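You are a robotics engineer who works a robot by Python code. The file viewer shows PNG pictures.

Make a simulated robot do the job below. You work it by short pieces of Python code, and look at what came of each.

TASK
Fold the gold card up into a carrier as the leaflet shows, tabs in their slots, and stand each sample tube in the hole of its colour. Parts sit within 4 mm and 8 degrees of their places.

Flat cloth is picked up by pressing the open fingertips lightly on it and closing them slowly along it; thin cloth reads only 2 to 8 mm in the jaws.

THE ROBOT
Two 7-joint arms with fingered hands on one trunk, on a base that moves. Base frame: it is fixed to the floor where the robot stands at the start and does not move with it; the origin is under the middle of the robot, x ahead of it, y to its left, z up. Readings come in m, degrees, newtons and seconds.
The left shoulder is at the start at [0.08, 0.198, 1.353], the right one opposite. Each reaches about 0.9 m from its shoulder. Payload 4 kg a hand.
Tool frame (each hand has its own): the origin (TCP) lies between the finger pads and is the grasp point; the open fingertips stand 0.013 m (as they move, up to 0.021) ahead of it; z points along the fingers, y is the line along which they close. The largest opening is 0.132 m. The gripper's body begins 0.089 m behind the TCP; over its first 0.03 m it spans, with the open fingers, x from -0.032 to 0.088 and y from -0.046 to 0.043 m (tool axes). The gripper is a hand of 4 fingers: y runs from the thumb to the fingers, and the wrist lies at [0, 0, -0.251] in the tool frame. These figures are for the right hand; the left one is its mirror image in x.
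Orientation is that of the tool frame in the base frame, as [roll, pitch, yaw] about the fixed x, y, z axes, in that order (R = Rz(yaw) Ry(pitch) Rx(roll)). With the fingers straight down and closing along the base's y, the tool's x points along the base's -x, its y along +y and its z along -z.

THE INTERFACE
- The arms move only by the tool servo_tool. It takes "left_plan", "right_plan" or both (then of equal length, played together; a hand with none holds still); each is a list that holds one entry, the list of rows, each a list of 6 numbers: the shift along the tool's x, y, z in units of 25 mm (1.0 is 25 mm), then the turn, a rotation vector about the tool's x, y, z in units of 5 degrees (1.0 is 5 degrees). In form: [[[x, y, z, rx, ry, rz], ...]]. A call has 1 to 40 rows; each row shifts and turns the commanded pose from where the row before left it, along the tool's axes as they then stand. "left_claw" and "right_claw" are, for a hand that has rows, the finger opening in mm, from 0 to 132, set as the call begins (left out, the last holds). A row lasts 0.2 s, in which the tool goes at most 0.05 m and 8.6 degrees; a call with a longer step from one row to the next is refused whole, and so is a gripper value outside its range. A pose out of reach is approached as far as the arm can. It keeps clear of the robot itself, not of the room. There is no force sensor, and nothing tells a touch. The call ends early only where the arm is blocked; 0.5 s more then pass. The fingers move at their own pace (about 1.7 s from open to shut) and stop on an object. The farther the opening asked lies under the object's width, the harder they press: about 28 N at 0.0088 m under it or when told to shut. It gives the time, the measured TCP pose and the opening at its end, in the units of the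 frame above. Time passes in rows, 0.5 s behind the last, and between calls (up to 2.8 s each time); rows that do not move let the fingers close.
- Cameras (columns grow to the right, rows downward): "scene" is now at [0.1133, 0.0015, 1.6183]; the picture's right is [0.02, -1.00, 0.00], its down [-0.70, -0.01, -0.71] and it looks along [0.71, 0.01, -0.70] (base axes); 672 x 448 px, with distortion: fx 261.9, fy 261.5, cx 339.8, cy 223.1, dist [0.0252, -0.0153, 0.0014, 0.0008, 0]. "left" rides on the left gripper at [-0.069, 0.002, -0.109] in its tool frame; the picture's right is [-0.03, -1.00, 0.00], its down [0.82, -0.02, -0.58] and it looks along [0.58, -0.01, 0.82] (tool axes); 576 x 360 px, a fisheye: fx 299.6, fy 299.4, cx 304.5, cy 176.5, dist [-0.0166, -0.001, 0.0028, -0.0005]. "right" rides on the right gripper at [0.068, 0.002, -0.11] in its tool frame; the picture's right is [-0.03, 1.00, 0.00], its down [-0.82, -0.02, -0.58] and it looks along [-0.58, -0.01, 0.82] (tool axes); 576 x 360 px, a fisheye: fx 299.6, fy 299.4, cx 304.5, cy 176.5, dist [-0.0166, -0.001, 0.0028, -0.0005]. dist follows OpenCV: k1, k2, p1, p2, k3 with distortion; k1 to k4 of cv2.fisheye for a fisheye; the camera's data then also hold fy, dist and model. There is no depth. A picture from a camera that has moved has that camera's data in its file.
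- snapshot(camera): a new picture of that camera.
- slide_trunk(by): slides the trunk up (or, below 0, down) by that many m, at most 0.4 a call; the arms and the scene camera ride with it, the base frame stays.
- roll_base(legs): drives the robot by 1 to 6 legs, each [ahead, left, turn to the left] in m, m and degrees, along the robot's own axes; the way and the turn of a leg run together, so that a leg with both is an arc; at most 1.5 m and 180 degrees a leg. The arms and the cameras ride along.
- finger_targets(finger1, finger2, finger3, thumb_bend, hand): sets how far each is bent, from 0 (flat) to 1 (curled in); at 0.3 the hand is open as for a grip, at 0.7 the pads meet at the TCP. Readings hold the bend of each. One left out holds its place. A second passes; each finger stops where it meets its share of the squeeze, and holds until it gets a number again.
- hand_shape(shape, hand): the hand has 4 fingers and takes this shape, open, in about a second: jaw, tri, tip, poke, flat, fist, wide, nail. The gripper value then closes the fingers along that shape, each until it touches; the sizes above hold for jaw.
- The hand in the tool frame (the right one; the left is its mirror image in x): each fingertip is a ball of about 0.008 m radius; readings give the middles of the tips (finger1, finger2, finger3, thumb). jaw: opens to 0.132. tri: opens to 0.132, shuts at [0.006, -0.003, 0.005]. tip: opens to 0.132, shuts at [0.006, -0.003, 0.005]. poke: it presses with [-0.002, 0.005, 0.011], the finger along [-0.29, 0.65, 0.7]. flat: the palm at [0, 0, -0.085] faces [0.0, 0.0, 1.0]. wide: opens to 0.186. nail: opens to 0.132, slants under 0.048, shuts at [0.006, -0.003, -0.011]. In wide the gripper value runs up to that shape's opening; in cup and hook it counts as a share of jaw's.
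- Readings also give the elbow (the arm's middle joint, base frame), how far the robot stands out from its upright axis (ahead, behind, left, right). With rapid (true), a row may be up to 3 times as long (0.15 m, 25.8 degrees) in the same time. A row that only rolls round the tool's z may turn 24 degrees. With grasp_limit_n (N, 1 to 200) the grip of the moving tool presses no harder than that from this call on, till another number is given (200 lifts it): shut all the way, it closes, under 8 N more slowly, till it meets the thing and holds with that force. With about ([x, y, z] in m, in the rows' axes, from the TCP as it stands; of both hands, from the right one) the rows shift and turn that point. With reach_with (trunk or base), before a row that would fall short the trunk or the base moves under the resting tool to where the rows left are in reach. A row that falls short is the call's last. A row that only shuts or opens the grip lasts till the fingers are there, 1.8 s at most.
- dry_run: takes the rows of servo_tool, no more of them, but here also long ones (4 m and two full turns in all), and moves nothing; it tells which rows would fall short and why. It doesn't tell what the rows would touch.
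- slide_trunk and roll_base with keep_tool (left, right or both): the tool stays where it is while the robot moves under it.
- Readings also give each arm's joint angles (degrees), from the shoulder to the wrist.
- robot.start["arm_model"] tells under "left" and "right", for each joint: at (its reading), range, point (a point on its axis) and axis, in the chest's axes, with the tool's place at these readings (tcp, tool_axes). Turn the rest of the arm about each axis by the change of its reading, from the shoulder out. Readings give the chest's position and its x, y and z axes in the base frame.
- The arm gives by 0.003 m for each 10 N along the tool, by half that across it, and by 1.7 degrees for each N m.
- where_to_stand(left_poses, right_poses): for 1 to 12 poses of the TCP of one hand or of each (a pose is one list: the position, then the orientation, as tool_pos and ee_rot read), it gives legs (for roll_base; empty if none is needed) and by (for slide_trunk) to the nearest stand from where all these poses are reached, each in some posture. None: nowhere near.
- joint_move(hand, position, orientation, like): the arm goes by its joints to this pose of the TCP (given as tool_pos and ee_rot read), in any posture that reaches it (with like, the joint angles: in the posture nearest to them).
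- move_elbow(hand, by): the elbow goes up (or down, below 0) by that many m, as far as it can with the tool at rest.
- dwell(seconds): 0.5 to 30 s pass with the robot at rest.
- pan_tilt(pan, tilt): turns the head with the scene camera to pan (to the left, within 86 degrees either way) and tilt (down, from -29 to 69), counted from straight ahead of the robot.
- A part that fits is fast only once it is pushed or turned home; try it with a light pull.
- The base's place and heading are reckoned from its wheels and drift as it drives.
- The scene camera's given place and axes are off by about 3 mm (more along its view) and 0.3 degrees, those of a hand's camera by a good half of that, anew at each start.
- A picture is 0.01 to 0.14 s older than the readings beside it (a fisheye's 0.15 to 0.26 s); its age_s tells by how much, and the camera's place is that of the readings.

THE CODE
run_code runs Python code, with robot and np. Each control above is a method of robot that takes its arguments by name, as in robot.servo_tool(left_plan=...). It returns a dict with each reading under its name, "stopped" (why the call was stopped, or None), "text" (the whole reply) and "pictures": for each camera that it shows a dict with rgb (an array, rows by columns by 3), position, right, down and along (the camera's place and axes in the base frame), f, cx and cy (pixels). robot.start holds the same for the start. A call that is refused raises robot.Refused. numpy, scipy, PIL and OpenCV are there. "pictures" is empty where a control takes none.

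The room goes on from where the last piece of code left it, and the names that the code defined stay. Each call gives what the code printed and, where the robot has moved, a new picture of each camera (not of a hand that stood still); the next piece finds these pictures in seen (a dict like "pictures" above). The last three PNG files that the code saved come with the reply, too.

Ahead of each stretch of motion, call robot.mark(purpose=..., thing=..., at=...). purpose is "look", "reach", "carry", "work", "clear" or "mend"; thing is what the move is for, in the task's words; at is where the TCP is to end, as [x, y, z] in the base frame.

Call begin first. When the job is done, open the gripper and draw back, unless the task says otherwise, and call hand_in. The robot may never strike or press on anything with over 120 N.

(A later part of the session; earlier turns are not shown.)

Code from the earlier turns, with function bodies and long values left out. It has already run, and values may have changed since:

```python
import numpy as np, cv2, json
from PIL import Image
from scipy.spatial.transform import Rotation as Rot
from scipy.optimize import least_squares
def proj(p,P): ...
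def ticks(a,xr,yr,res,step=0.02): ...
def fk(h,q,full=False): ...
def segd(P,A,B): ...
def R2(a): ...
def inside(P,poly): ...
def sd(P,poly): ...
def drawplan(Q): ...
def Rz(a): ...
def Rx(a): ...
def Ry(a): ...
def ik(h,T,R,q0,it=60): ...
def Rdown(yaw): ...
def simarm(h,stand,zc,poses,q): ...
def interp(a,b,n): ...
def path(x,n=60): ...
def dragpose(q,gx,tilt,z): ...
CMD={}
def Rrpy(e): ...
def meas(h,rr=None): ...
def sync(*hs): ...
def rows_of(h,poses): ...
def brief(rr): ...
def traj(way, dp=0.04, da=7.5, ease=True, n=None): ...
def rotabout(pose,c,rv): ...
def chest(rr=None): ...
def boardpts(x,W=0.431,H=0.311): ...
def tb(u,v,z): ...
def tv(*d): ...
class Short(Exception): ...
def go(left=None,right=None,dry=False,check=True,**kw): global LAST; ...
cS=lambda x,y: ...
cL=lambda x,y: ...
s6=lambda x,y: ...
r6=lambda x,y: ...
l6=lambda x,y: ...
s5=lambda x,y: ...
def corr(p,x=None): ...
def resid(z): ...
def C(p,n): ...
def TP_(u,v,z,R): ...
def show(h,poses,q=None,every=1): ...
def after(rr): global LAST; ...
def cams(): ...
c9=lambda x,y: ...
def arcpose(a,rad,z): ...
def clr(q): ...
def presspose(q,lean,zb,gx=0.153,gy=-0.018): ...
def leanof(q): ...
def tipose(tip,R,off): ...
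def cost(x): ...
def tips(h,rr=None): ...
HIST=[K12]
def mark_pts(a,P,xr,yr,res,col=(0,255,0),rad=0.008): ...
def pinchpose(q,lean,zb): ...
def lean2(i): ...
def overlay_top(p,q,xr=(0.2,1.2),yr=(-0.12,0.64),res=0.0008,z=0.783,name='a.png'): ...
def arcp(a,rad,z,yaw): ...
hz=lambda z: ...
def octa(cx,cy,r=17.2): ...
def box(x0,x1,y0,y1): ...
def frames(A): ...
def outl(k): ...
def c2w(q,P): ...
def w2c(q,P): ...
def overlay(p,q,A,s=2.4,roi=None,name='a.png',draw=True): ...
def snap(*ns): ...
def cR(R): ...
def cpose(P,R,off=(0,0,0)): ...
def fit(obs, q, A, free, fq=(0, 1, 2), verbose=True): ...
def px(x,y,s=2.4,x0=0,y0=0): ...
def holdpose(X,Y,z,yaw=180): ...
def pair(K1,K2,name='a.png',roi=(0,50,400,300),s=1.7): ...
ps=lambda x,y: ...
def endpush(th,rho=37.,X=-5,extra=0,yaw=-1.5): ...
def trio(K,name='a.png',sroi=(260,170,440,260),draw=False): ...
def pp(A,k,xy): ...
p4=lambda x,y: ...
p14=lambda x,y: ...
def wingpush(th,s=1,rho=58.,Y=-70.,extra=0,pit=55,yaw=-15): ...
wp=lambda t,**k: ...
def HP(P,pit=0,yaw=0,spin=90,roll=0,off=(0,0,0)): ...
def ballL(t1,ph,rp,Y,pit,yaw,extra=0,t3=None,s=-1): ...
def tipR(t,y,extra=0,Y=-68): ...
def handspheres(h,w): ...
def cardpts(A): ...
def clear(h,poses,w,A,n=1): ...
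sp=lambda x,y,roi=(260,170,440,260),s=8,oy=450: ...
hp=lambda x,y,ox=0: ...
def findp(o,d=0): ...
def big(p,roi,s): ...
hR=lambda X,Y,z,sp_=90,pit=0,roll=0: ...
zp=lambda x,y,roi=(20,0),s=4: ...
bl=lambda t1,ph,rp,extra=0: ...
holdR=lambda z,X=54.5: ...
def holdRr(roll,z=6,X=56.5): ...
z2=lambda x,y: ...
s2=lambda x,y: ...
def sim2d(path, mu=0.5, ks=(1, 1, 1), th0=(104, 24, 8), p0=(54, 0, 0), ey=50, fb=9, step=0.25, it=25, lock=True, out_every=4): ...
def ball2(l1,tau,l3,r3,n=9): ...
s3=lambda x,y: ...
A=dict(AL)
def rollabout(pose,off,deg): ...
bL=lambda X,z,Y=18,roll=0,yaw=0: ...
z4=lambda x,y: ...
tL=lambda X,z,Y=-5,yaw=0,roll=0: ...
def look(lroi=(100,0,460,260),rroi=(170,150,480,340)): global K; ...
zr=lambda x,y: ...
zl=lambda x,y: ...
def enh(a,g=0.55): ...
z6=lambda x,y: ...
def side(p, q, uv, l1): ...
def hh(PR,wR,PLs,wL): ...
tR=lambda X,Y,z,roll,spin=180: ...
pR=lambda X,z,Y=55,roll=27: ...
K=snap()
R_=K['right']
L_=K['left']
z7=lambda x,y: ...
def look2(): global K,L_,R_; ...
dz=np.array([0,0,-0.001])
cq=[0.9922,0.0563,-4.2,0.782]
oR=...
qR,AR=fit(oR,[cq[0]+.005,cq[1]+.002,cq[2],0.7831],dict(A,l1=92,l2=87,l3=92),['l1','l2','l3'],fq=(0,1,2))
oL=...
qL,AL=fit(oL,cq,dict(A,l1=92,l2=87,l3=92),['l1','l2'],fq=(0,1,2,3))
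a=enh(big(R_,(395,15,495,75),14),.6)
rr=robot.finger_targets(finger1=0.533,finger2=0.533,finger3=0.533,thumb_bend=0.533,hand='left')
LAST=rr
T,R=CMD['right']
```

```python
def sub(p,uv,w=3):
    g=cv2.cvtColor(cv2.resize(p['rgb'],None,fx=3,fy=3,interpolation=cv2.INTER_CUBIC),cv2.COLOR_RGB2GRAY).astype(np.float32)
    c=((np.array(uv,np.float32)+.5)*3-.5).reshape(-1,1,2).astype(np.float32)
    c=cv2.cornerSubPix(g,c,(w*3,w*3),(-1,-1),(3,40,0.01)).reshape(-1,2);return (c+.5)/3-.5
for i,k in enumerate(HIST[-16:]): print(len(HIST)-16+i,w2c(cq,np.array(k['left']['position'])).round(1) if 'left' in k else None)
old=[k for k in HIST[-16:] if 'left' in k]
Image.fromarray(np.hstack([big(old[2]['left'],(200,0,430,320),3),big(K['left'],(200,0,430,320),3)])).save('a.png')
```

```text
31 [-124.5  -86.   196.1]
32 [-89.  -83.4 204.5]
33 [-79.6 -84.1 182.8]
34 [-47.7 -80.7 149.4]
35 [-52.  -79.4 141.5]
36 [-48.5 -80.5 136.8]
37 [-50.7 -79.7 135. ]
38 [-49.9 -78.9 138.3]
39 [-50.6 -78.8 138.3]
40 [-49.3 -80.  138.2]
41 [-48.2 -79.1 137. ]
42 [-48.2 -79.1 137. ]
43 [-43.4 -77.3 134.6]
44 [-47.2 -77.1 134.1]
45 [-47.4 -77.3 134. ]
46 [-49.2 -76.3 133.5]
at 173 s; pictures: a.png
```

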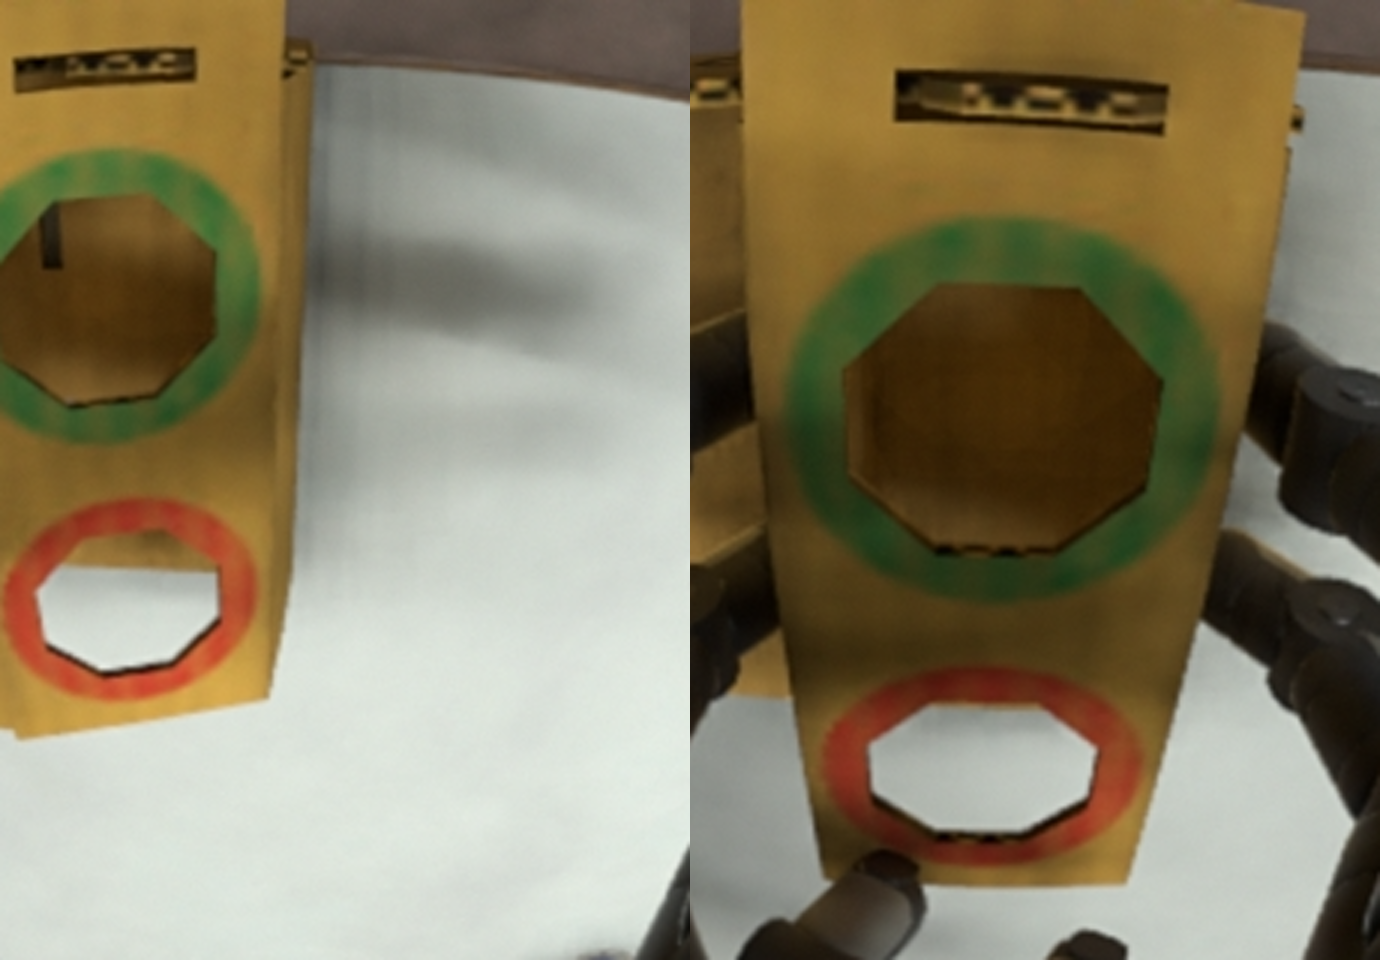

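```python
def deckfit(p,pts):
    # free 6-dof fit of the deck panel, starting from the closed pose
    P=np.array([(x,y,-1) for (x,y),_ in pts],float);uv=sub(p,[u for _,u in pts]);A0=dict(l1=90,l2=90);W0=pp(A0,'l2',P);c=np.array([-77,0,45.3])
    def W(x): return c2w(cq,(W0-c)@Rot.from_rotvec(x[3:],degrees=True).as_matrix().T+c+x[:3])
    f=least_squares(lambda x:(proj(p,W(x))-uv).ravel(),np.zeros(6),loss='soft_l1');print(f.x.round(2),'res',f.fun.round(1).reshape(-1,2).tolist());return f.x,uv
names=[(13.5,-67.5),(13.5,-62.5),(39.5,-67.5),(39.5,-62.5),(53.7,63.5),(0,63.5)]
x36,uv36=deckfit(HIST[36]['left'],list(zip(names,[zl(908,89),zl(904,143),zl(604,78),zl(603,133),(255,286),(354,288)])))
x35,uv35=deckfit(HIST[35]['left'],list(zip(names,[zl(885,77),zl(882,130),zl(591,69),zl(591,124),(255,281),(353,282)])))
xn,uvn=deckfit(K['left'],list(zip(names,[zl(909,99),zl(904,157),zl(589,82),zl(589,141),zl(505,1023),zl(860,1029)])))
for p in(HIST[35]['left'],HIST[36]['left'],K['left']): print(w2c(cq,np.array(p['position'])).round(1),(np.array(p['right'])@cR(np.eye(3))).round(4),(np.array(p['along'])@cR(np.eye(3))).round(4))
Image.fromarray(np.hstack([big(HIST[36]['left'],(200,0,430,320),3),big(K['left'],(200,0,430,320),3)])).save('a.png')
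```

```text
[-7.16 -5.55  0.57  0.35  0.66  3.38] res [[0.0, 0.0], [0.0, -0.5], [-0.4, -0.5], [0.5, 1.0], [0.7, 0.0], [-1.0, 0.2]]
[-8.1  -4.51  1.73  0.12  0.99  3.31] res [[-0.1, 0.3], [0.3, -0.2], [-0.1, 0.1], [-0.0, -0.4], [1.1, 0.1], [-1.1, 0.1]]
[-0.55  1.44  0.69 -0.12 -0.59 -1.64] res [[0.0, 0.5], [0.0, 0.0], [-0.1, -0.1], [-0.1, -0.7], [1.4, 0.2], [-0.8, -0.0]]
[-52.  -79.4 141.5] [-0.9966 -0.0826  0.0016] [-0.0495  0.5819 -0.8118]
[-48.5 -80.5 136.8] [-0.9961 -0.088   0.0098] [-0.0592  0.5801 -0.8124]
[-49.2 -76.3 133.5] [-0.9995 -0.0291  0.0093] [-0.0245  0.5805 -0.8139]
at 173 s; pictures: a.png
```

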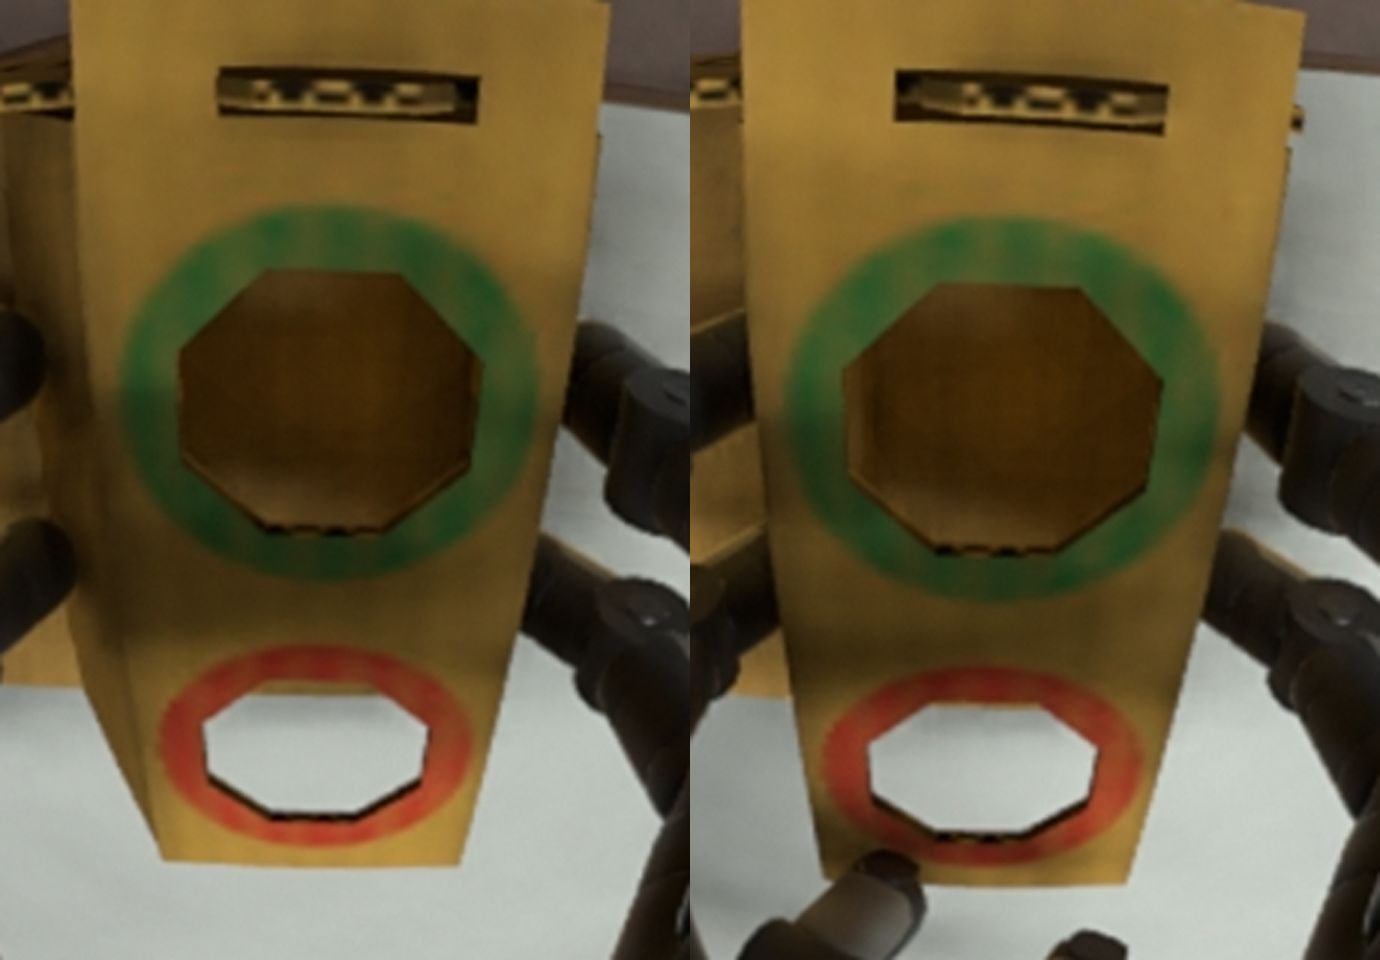

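```python
cq=[0.9905,0.0540,-5.9,0.782]
T,R=CMD['right'];print(w2c(cq,T))
dXc=cR(np.eye(3))[:,0]/1000;dYc=cR(np.eye(3))[:,1]/1000
robot.mark(purpose='clear',thing='left deck of the gold card',at=list(map(float,T-dz*30+dXc*8)))
go(right=[(T-dz*8,R),(T-dz*20+dXc*2,R),(T-dz*30+dXc*8,R)])
look2()
```

```text
[-46.5242 112.6877  61.6269]
t 174.4 stopped None
  left pos [ 1.3368 -0.6233  0.8073] err mm [-1.3  0.1 -0.7] deg [0.1 0.2 0. ] w 0.0583 q [-35.3, 8.8, 38.1, 58.0, 131.2, 132.5, 72.2]
  right pos [ 1.4082 -0.5275  0.8726] err mm [-0.4  1.3 -1. ] deg [-0.   0.3  0.4] w 0.0998 q [1.8, 13.9, 43.6, 48.5, 160.0, 131.8, -41.3]
NOTE ["right joints allow a turn about the tool's z of: [210.0, -130.0]"]
left [[-11.3, -23.5, 20.2], [-12.7, 14.1, 19.2], [-84.5, 11.8, 20.3], [-84.0, -24.7, 19.4]]
right [[-21.2, 57.5, 78.4], [-52.1, 53.8, 94.0], [-63.3, 170.5, 92.9], [-30.6, 172.3, 77.3]]
at 174 s; pictures: scene, right, b.png, a.png
```

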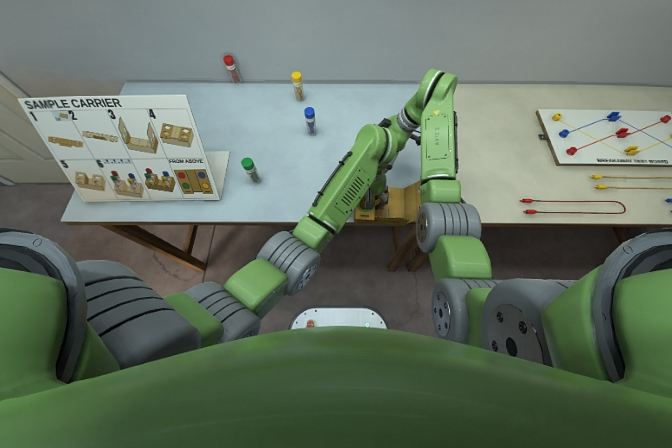

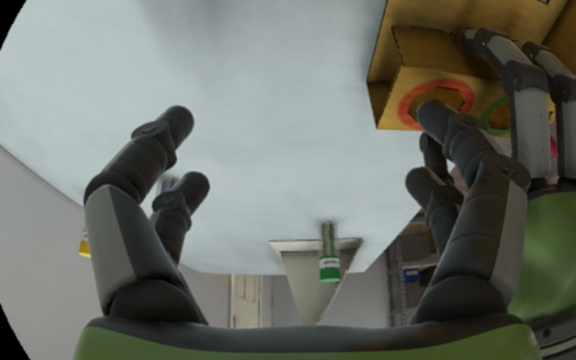

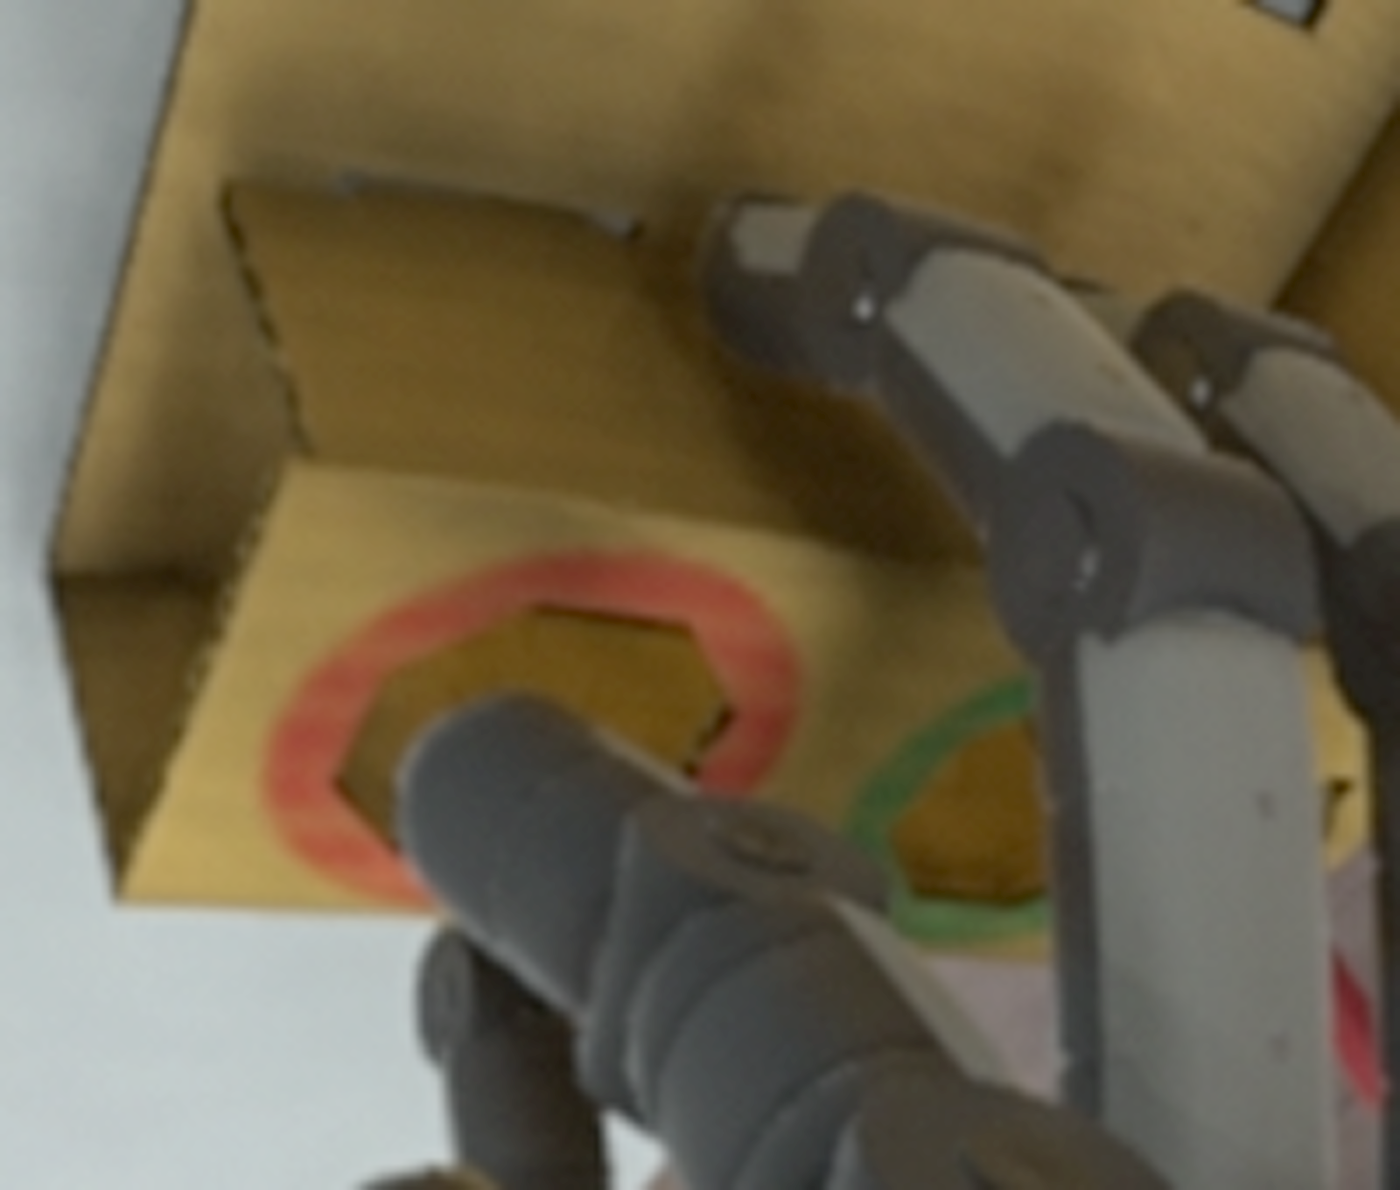

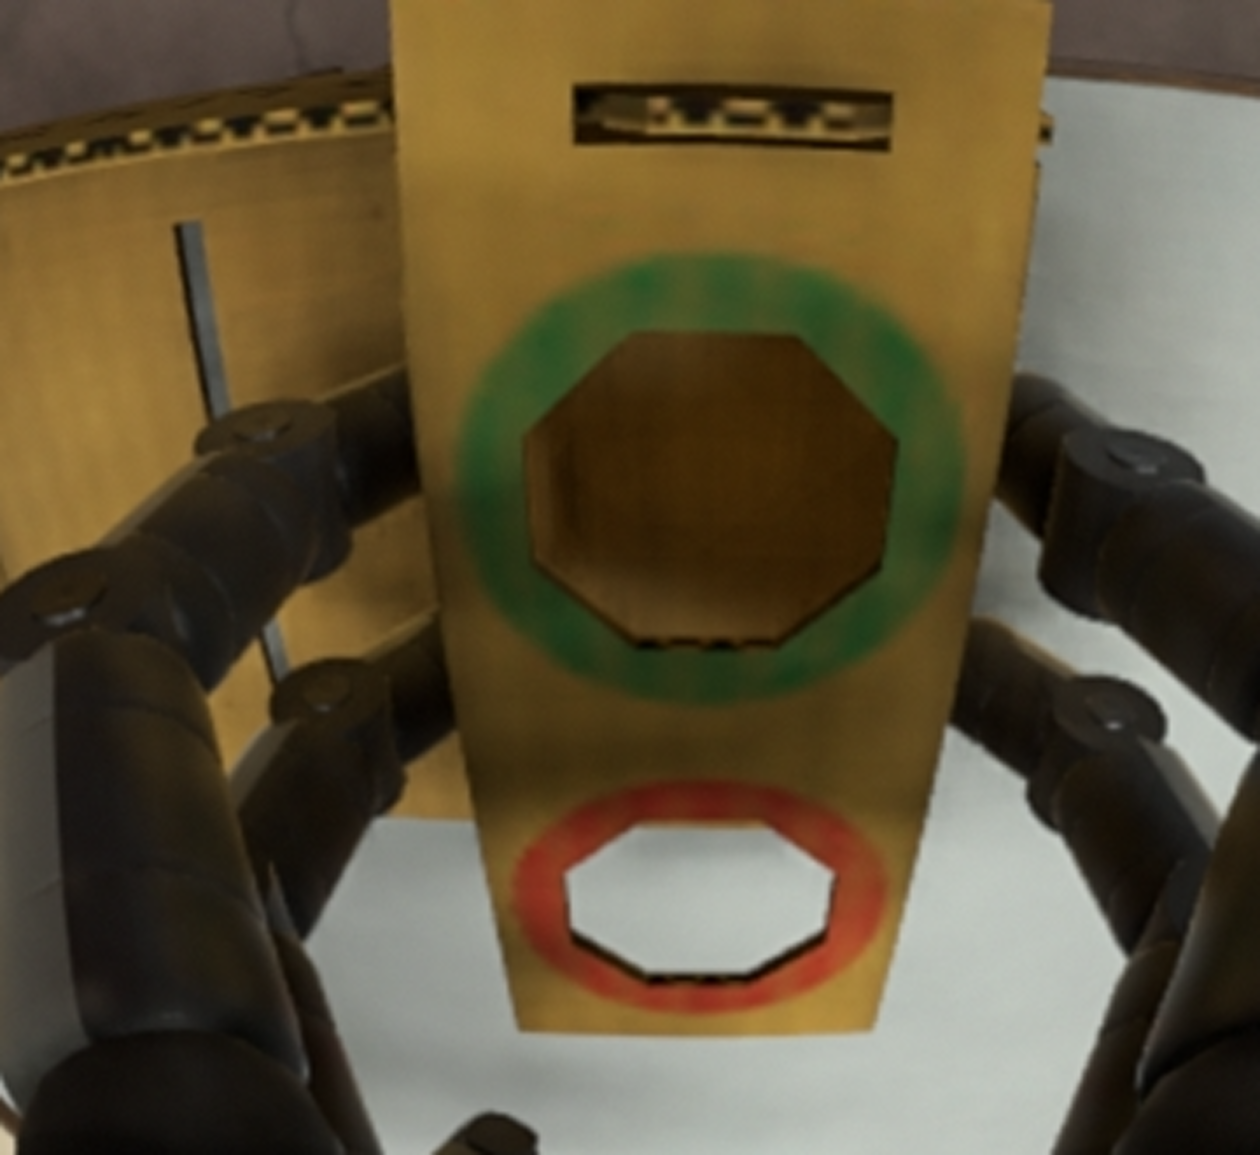

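```python
oL=[(L_,'l2',(13.5,-67.5,-1),zl(893,92)),(L_,'l2',(13.5,-62.5,-1),zl(890,151)),(L_,'l2',(39.5,-67.5,-1),zl(573,85)),(L_,'l2',(39.5,-62.5,-1),zl(574,145)),(L_,'base',(24,-46.5,1),zl(188,223)),(L_,'l2',(53.7,63.5,-1),zl(521,1031)),(L_,'l2',(0,63.5,-1),zl(874,1030)),(L_,'e',(43,-77),zl(1050,127))]
qL,AL=fit(oL,cq,dict(A,l1=91.5,l2=88,l3=92),['l1','l2'],fq=(0,1,2,3))
A.update(l1=91.5,l2=88,l3=92,r1=55,r2=9,r3=-5)
cq=[float(qL[0]),float(qL[1]),float(qL[2]),0.782];cq0=list(cq);cqN=[0.885,0.095,0.,0.782]
relL=(w2c(cq,CMD['left'][0]),cR(np.eye(3)).T@CMD['left'][1]);print(relL[0],w2c(cq,CMD['right'][0]))
# right hand's way, in the frame of the moving card
RW=[(-25,113,100,176,24),(5,113,104,168,20),(40,112,110,160,15),(75,110,122,152,10),(108,104,134,144,6),(140,96,144,136,3),(172,84,148,128,1),(203,68,148,120,0),(232,50,145,112,0),(258,30,135,104,0),(276,12,118,96,0),(283,2,100,90,0),(283,0,92,90,0)]
fr=np.r_[0,0,np.interp(np.arange(1,12),[0,1,10,11],[0,.05,.95,1])]
sL=[];sR=[];qs=[]
for f,(X,Y,z,s_,ro) in zip(fr,RW):
    cq=[cq0[0]+f*(cqN[0]-cq0[0]),cq0[1]+f**1.5*(cqN[1]-cq0[1]),cq0[2]*(1-f),0.782];qs.append(cq)
    sL.append((c2w(cq,relL[0])[0],cR(relL[1])));sR.append(HP([X,Y,z],0,0,s_,ro))
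    clear('right',sR[-1:],min(132,100+15.6*len(sR)),A,1)
hh(sR,132,sL,54)
print([round(np.degrees(Rot.from_matrix(a[1].T@b[1]).magnitude()),1).item() for a,b in zip([CMD['right']]+sR,sR)],[round(np.linalg.norm(a[0]-b[0]),3).item() for a,b in zip([CMD['right']]+sR,sR)])
aL=lambda X,z,roll,Y=1.5: HP([X,Y,z],0,0,270,roll,off=(0,-0.074,0.005))   # lower fingertips of the open left hand
anv=[aL(-122,30,-4),aL(-112,55,-11),aL(-85,70,-18),aL(-52,72,-25),aL(-20,70,-31),aL(-2,52,-31),aL(1,28,-31),aL(1,11,-31),aL(1,5,-29),aL(1,4,-24),aL(1,4,-19)]
go(left=sL+anv,right=sR,dry=True);show('left',sL+anv,every=3);show('right',sR,every=3)
clear('left',anv,132,A,2);cq=list(cq0)
```

```text
[ 0.9899  0.0575 -4.2275  0.7821] {'e': 89.0, 'r1': 55.3, 'r2': 10.6, 'r3': -12.2, 'l1': 91.8, 'l2': 86.2, 'l3': 92.0} res [[0.3, 0.2], [-0.2, -0.3], [0.0, -0.5], [-0.1, -1.0], [-0.4, 1.8], [1.0, 0.3], [-1.1, -1.0], [0.1, 4.4]]
[-46.0824  -7.0859  26.    ] [-34.3299 110.2825  91.6269]
0:f1.0/l3 37
0:f1.0/l2 51
0:cam/r3 61
0:f1.0/r3 70
0:f1.0/r3 56
0:f1.0/r3 41
0:f1.0/r3 23
0:f1.0/r3 10
0:f2.0/r3 8
0:f2.0/r3 23
0:f2.0/r3 43
0:f2.3/r3 54
0:f1.4/r3 56
0:f2.7/brk 6 | 1:f1.0/f2.10 10 | 2:f2.0/palm 15 | 3:f2.0/palm 32 | 4:f2.0/palm 53 | 5:f2.0/palm 76 | 6:f2.0/palm 101 | 7:f2.0/palm 125 | 8:f2.0/palm 150 | 9:f2.0/f2.8 172 | 10:f2.0/f2.8 185 | 11:f1.0/f1.8 190 | 12:f1.0/f1.8 189
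[7.4, 8.9, 9.3, 9.1, 8.6, 8.1, 7.8, 7.6, 7.6, 7.6, 7.6, 5.6, 0.2] [0.013, 0.03, 0.03, 0.026, 0.025, 0.023, 0.022, 0.023, 0.022, 0.023, 0.022, 0.019, 0.01]
left hand would fall short: row 20, 21, 22 (row 20: joint 5 at its end (1 is at the shoulder); short by 0.006 m and 0.0 degrees; another posture of the arm reaches the last pose; with reach_with the robot looks for a place from which the rows are in reach)
left fingertips at the last pose, as now bent (base frame): [[1.39, -0.622, 0.821], [1.407, -0.59, 0.82], [1.345, -0.559, 0.798], [1.329, -0.591, 0.796]]
right fingertips at the last pose, as now bent (base frame): [[1.496, -0.676, 0.868], [1.512, -0.643, 0.868], [1.616, -0.695, 0.867], [1.6, -0.727, 0.868]]
[0.943 0.054 0.808] [-35.   9.  38.  58. 131. 132.  72.] 0.0 [ 0.77 -0.2   1.02] [0.94 0.05 1.06]
[0.928 0.056 0.808] [-34.   7.  39.  59. 131. 133.  71.] 0.0001 [ 0.76 -0.2   1.01] [0.93 0.06 1.06]
[0.896 0.064 0.808] [-30.   4.  41.  61. 130. 134.  67.] 0.0001 [ 0.75 -0.2   1.01] [0.9  0.06 1.06]
[0.865 0.076 0.808] [-26.   3.  42.  61. 130. 134.  64.] 0.0001 [ 0.74 -0.2   1.01] [0.86 0.08 1.06]
[0.839 0.088 0.808] [-22.   3.  42.  60. 130. 134.  62.] 0.0 [ 0.73 -0.19  1.01] [0.84 0.09 1.06]
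[0.869 0.096 0.88 ] [-16.   3.  47.  66. 144. 141.  58.] 0.0 [ 0.71 -0.18  1.02] [0.79 0.1  1.12]
[0.944 0.096 0.876] [-19.  15.  18.  83. 163. 130.  72.] 0.0002 [ 0.72 -0.18  0.99] [0.81 0.1  1.09]
[0.948 0.096 0.827] [-20.  29. -12.  94. 163. 123.  75.] 0.0114 [ 0.73 -0.18  0.97] [0.83 0.1  1.05]
[0.954 0.096 0.815] [-25.  32. -12.  90. 153. 126.  75.] 0.0 [ 0.75 -0.17  0.98] [0.87 0.1  1.05]
[0.973 0.172 0.882] [  1.  12.  48.  48. 156. 133. -35.] 0.0 [ 1.07 -0.14  1.05] [1.08 0.16 1.11]
[1.056 0.165 0.904] [  4.  10.  60.  41. 135. 142. -24.] 0.0 [ 1.08 -0.14  1.08] [1.1  0.16 1.15]
[1.118 0.146 0.93 ] [  7.   6.  69.  38. 120. 149. -13.] 0.0 [ 1.09 -0.15  1.1 ] [1.12 0.15 1.18]
[1.17  0.107 0.917] [ 14.  -3.  72.  45. 117. 152.   1.] 0.0 [ 1.1  -0.18  1.08] [1.17 0.11 1.17]
[1.168 0.095 0.874] [ 14.  -5.  61.  56. 120. 148.  16.] 0.0001 [ 1.1  -0.19  1.04] [1.17 0.09 1.13]
0:f2.0/base 31,f1.0/base 31 | 1:f3.0/l2 29,th.0/l1 29 | 2:f3.0/l2 18,th.0/l2 18 | 3:th.0/l2 19,f3.0/l2 20 | 4:f3.0/l2 16,th.0/l3 16 | 5:f3.0/l2 12,th.0/l3 12 | 6:f2.0/r3 -0,f1.0/r3 -0 | 7:f2.0/r3 -8,f1.0/r3 -8 | 8:f1.1/r2 -8,f2.1/r2 -7 | 9:f1.3/r2 -9,f2.3/r2 -9 | 10:f1.5/r2 -9,f2.5/r2 -9
at 174 s; pictures: scene
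```

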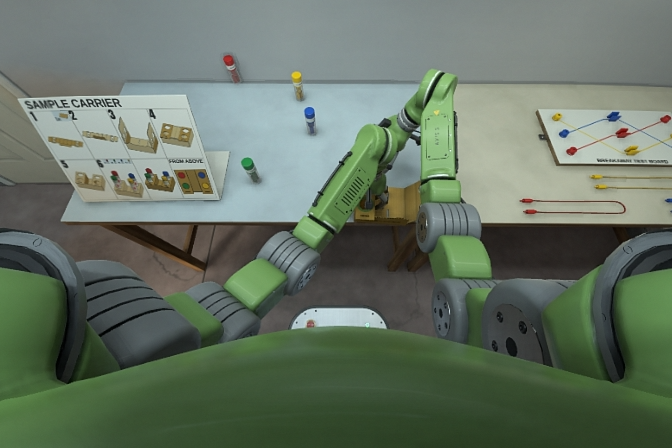

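```python
from scipy.optimize import minimize
def chain(ball,w,side,roll,n=4):
    # 2D finger in the card's X-z plane; side=+1 for the pair on the +X side of its hand; roll>0 leans the wrist to +X
    ty=w/2+8;f=(ty-23)/51;J=np.array([[ty,5,8],[34+33.5*f,-15.5-3.9*f,9.5],[44.5+11.7*f,-44.5-6.4*f,10.5],[30,-88,12]])
    ch=np.vstack([np.linspace(J[i],J[i+1],n+1)[:-1] for i in range(3)]+[J[3:]]);a=np.radians(roll)
    dx=side*(ch[:,0]-ty);up=5-ch[:,1]
    return np.c_[ball[0]+dx*np.cos(a)+up*np.sin(a),ball[1]-dx*np.sin(a)+up*np.cos(a),ch[:,2]]
def simR(keys,th0=(55,9,-5),p0=(46,0,0),ey=50,fb=9,nsub=14):
    th=np.array(th0,float);p=np.array(p0,float);Ls=np.array([44.3,53.7,46.5])
    for (S0,S1) in zip(keys[:-1],keys[1:]):
        for t in np.linspace(0,1,nsub+1)[1:]:
            S=S0+(S1-S0)*t;t0=th.copy()
            def gaps(x):
                a=np.radians(np.cumsum(x));d=np.c_[np.cos(a),np.sin(a)];O=np.vstack([[77,0],[77,0]+np.cumsum(d*Ls[:,None],0)])
                r=S[:,None,:2]-O[None,:3];s=np.clip((r*d).sum(2),0,Ls);return (np.linalg.norm(r-s[...,None]*d,axis=2)-S[:,2:3]-1),O,s
            def E(x):
                dd=abs(x-p);e=np.where(dd<ey,.5*dd**2,ey*dd-.5*ey*ey)+fb*np.sqrt((x-t0)**2+.002)+.2*(x-t0)**2
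                return np.radians(e.sum())+1.5*(np.minimum(gaps(x)[0].min(1),0)**2).sum()
            th=minimize(E,th,method='BFGS',options=dict(gtol=1e-3,maxiter=40)).x;p=np.clip(p,th-ey,th+ey)
        g,O,s=gaps(th);c=[(int(i),int(g[i].argmin()),int(s[i,g[i].argmin()]),round(-3*g[i].min().item(),1)) for i in np.where(g.min(1)<0)[0]]
        print('anvil',S[0,:2].round(0),'ball',S[13,:2].round(0),'th',th.round(0),'dirs',np.cumsum(th).round(0),'hinge',O[2].round(0),'tip',O[3].round(0),c)
    return th,p
def st(an,w,ro,b,wb=132,rb=0): return np.vstack([chain(an,w,1,ro),chain(b,wb,-1,rb)])
ks=[st((100,75),110,-20,(209,86)),st((114,53),110,-20,(209,86)),st((132,57),132,-19,(205,84))]+[st((132,57),132,-19,b) for b in[(190,82),(176,85),(164,90),(152,93),(143,93),(136,92),(160,96)]]+[st((110,50),80,-19,(170,98)),st((80,50),43,-19,(170,98))]
simR(ks)
```

```text
anvil [114.  53.] ball [209.  86.] th [45.  6. -5.] dirs [45. 51. 47.] hinge [142.  73.] tip [174. 107.] [(0, 1, 20, 0.2)]
anvil [132.  57.] ball [205.  84.] th [39.  2. -4.] dirs [39. 41. 36.] hinge [152.  63.] tip [190.  90.] [(0, 1, 34, 0.2)]
anvil [132.  57.] ball [190.  82.] th [39.  2.  6.] dirs [39. 41. 47.] hinge [152.  63.] tip [184.  97.] [(0, 1, 34, 0.7), (15, 2, 46, 0.4)]
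anvil [132.  57.] ball [176.  85.] th [37.  6. 21.] dirs [37. 43. 65.] hinge [151.  64.] tip [171. 106.] [(0, 1, 35, 1.3), (16, 2, 46, 0.7)]
anvil [132.  57.] ball [164.  90.] th [34. 14. 31.] dirs [34. 48. 79.] hinge [150.  64.] tip [159. 110.] [(0, 1, 36, 1.9), (13, 2, 27, 0.5), (14, 2, 34, 0.3), (15, 2, 40, 0.2), (16, 2, 46, 0.1)]
anvil [132.  57.] ball [152.  93.] th [28. 27. 43.] dirs [28. 55. 98.] hinge [147.  64.] tip [141. 110.] [(0, 1, 38, 2.3), (13, 2, 27, 1.9)]
anvil [132.  57.] ball [143.  93.] th [24. 33. 55.] dirs [ 24.  58. 112.] hinge [146.  64.] tip [128. 107.] [(0, 1, 40, 2.0), (13, 2, 28, 2.1)]
anvil [132.  57.] ball [136.  92.] th [23. 35. 67.] dirs [ 23.  58. 125.] hinge [146.  63.] tip [119. 101.] [(0, 1, 41, 1.5), (13, 2, 29, 2.0)]
anvil [132.  57.] ball [160.  96.] th [32. 17. 38.] dirs [32. 49. 87.] hinge [150.  64.] tip [152. 110.] [(0, 1, 36, 0.5), (13, 2, 32, 0.4)]
anvil [110.  50.] ball [170.  98.] th [39.  8. 25.] dirs [39. 47. 73.] hinge [148.  67.] tip [162. 112.] []
anvil [80. 50.] ball [170.  98.] th [40.  7. 24.] dirs [40. 47. 71.] hinge [148.  68.] tip [163. 112.] []
at 174 s; pictures: none, as the robot has not moved
```

```python
K=snap();trio(K,draw=False)
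Image.fromarray(big(K['scene'],(0,0,672,448),2)).save('b.png')
print(LAST['text'])
```

```text
time_s: 174.4
left_tool_pos: [1.3368, -0.6233, 0.8073]
left_ee_rot: [-179.8, 0.0, 59.1]
left_width: 0.0583
left_shape: fingers
left_bend: [0.53, 0.53, 0.53, 0.53]
left_fingertips: [[-0.019, 0.0362, 0.005], [0.0186, 0.0359, 0.006], [0.0185, -0.0359, 0.0051], [-0.018, -0.0365, 0.006]]
left_joint angles: [-35.3, 8.8, 38.1, 58.0, 131.2, 132.5, 72.2]
left_elbow: [1.0675, -0.7699, 1.015]
right_tool_pos: [1.4082, -0.5275, 0.8726]
right_ee_rot: [179.8, 27.3, -27.7]
right_width: 0.0998
right_shape: jaw
right_bend: [0.4, 0.4, 0.4, 0.4]
right_fingertips: [[0.0176, 0.0574, 0.0049], [-0.0172, 0.0585, 0.0052], [-0.0177, -0.0588, 0.0063], [0.0186, -0.0577, 0.0052]]
right_joint angles: [1.8, 13.9, 43.6, 48.5, 160.0, 131.8, -41.3]
right_elbow: [1.367, -0.8475, 1.0484]
right joints allow a turn about the tool's z of: [210.0, -130.0]
trunk travel left (down, up): [-0.681, 0.159]
robot x, y, heading: [1.0571, -1.0094, 63.7]
stands out: [0.664, 0.275, 0.291, 0.275]
chest position: [1.0602, -1.0073, 1.271]
chest axes: [[0.4452, 0.8954, -0.0027], [-0.8954, 0.4452, 0.0008], [0.0019, 0.002, 1.0]]
head pan, tilt: [0.0, 66.1]
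at 174 s; pictures: a.png, b.png
```

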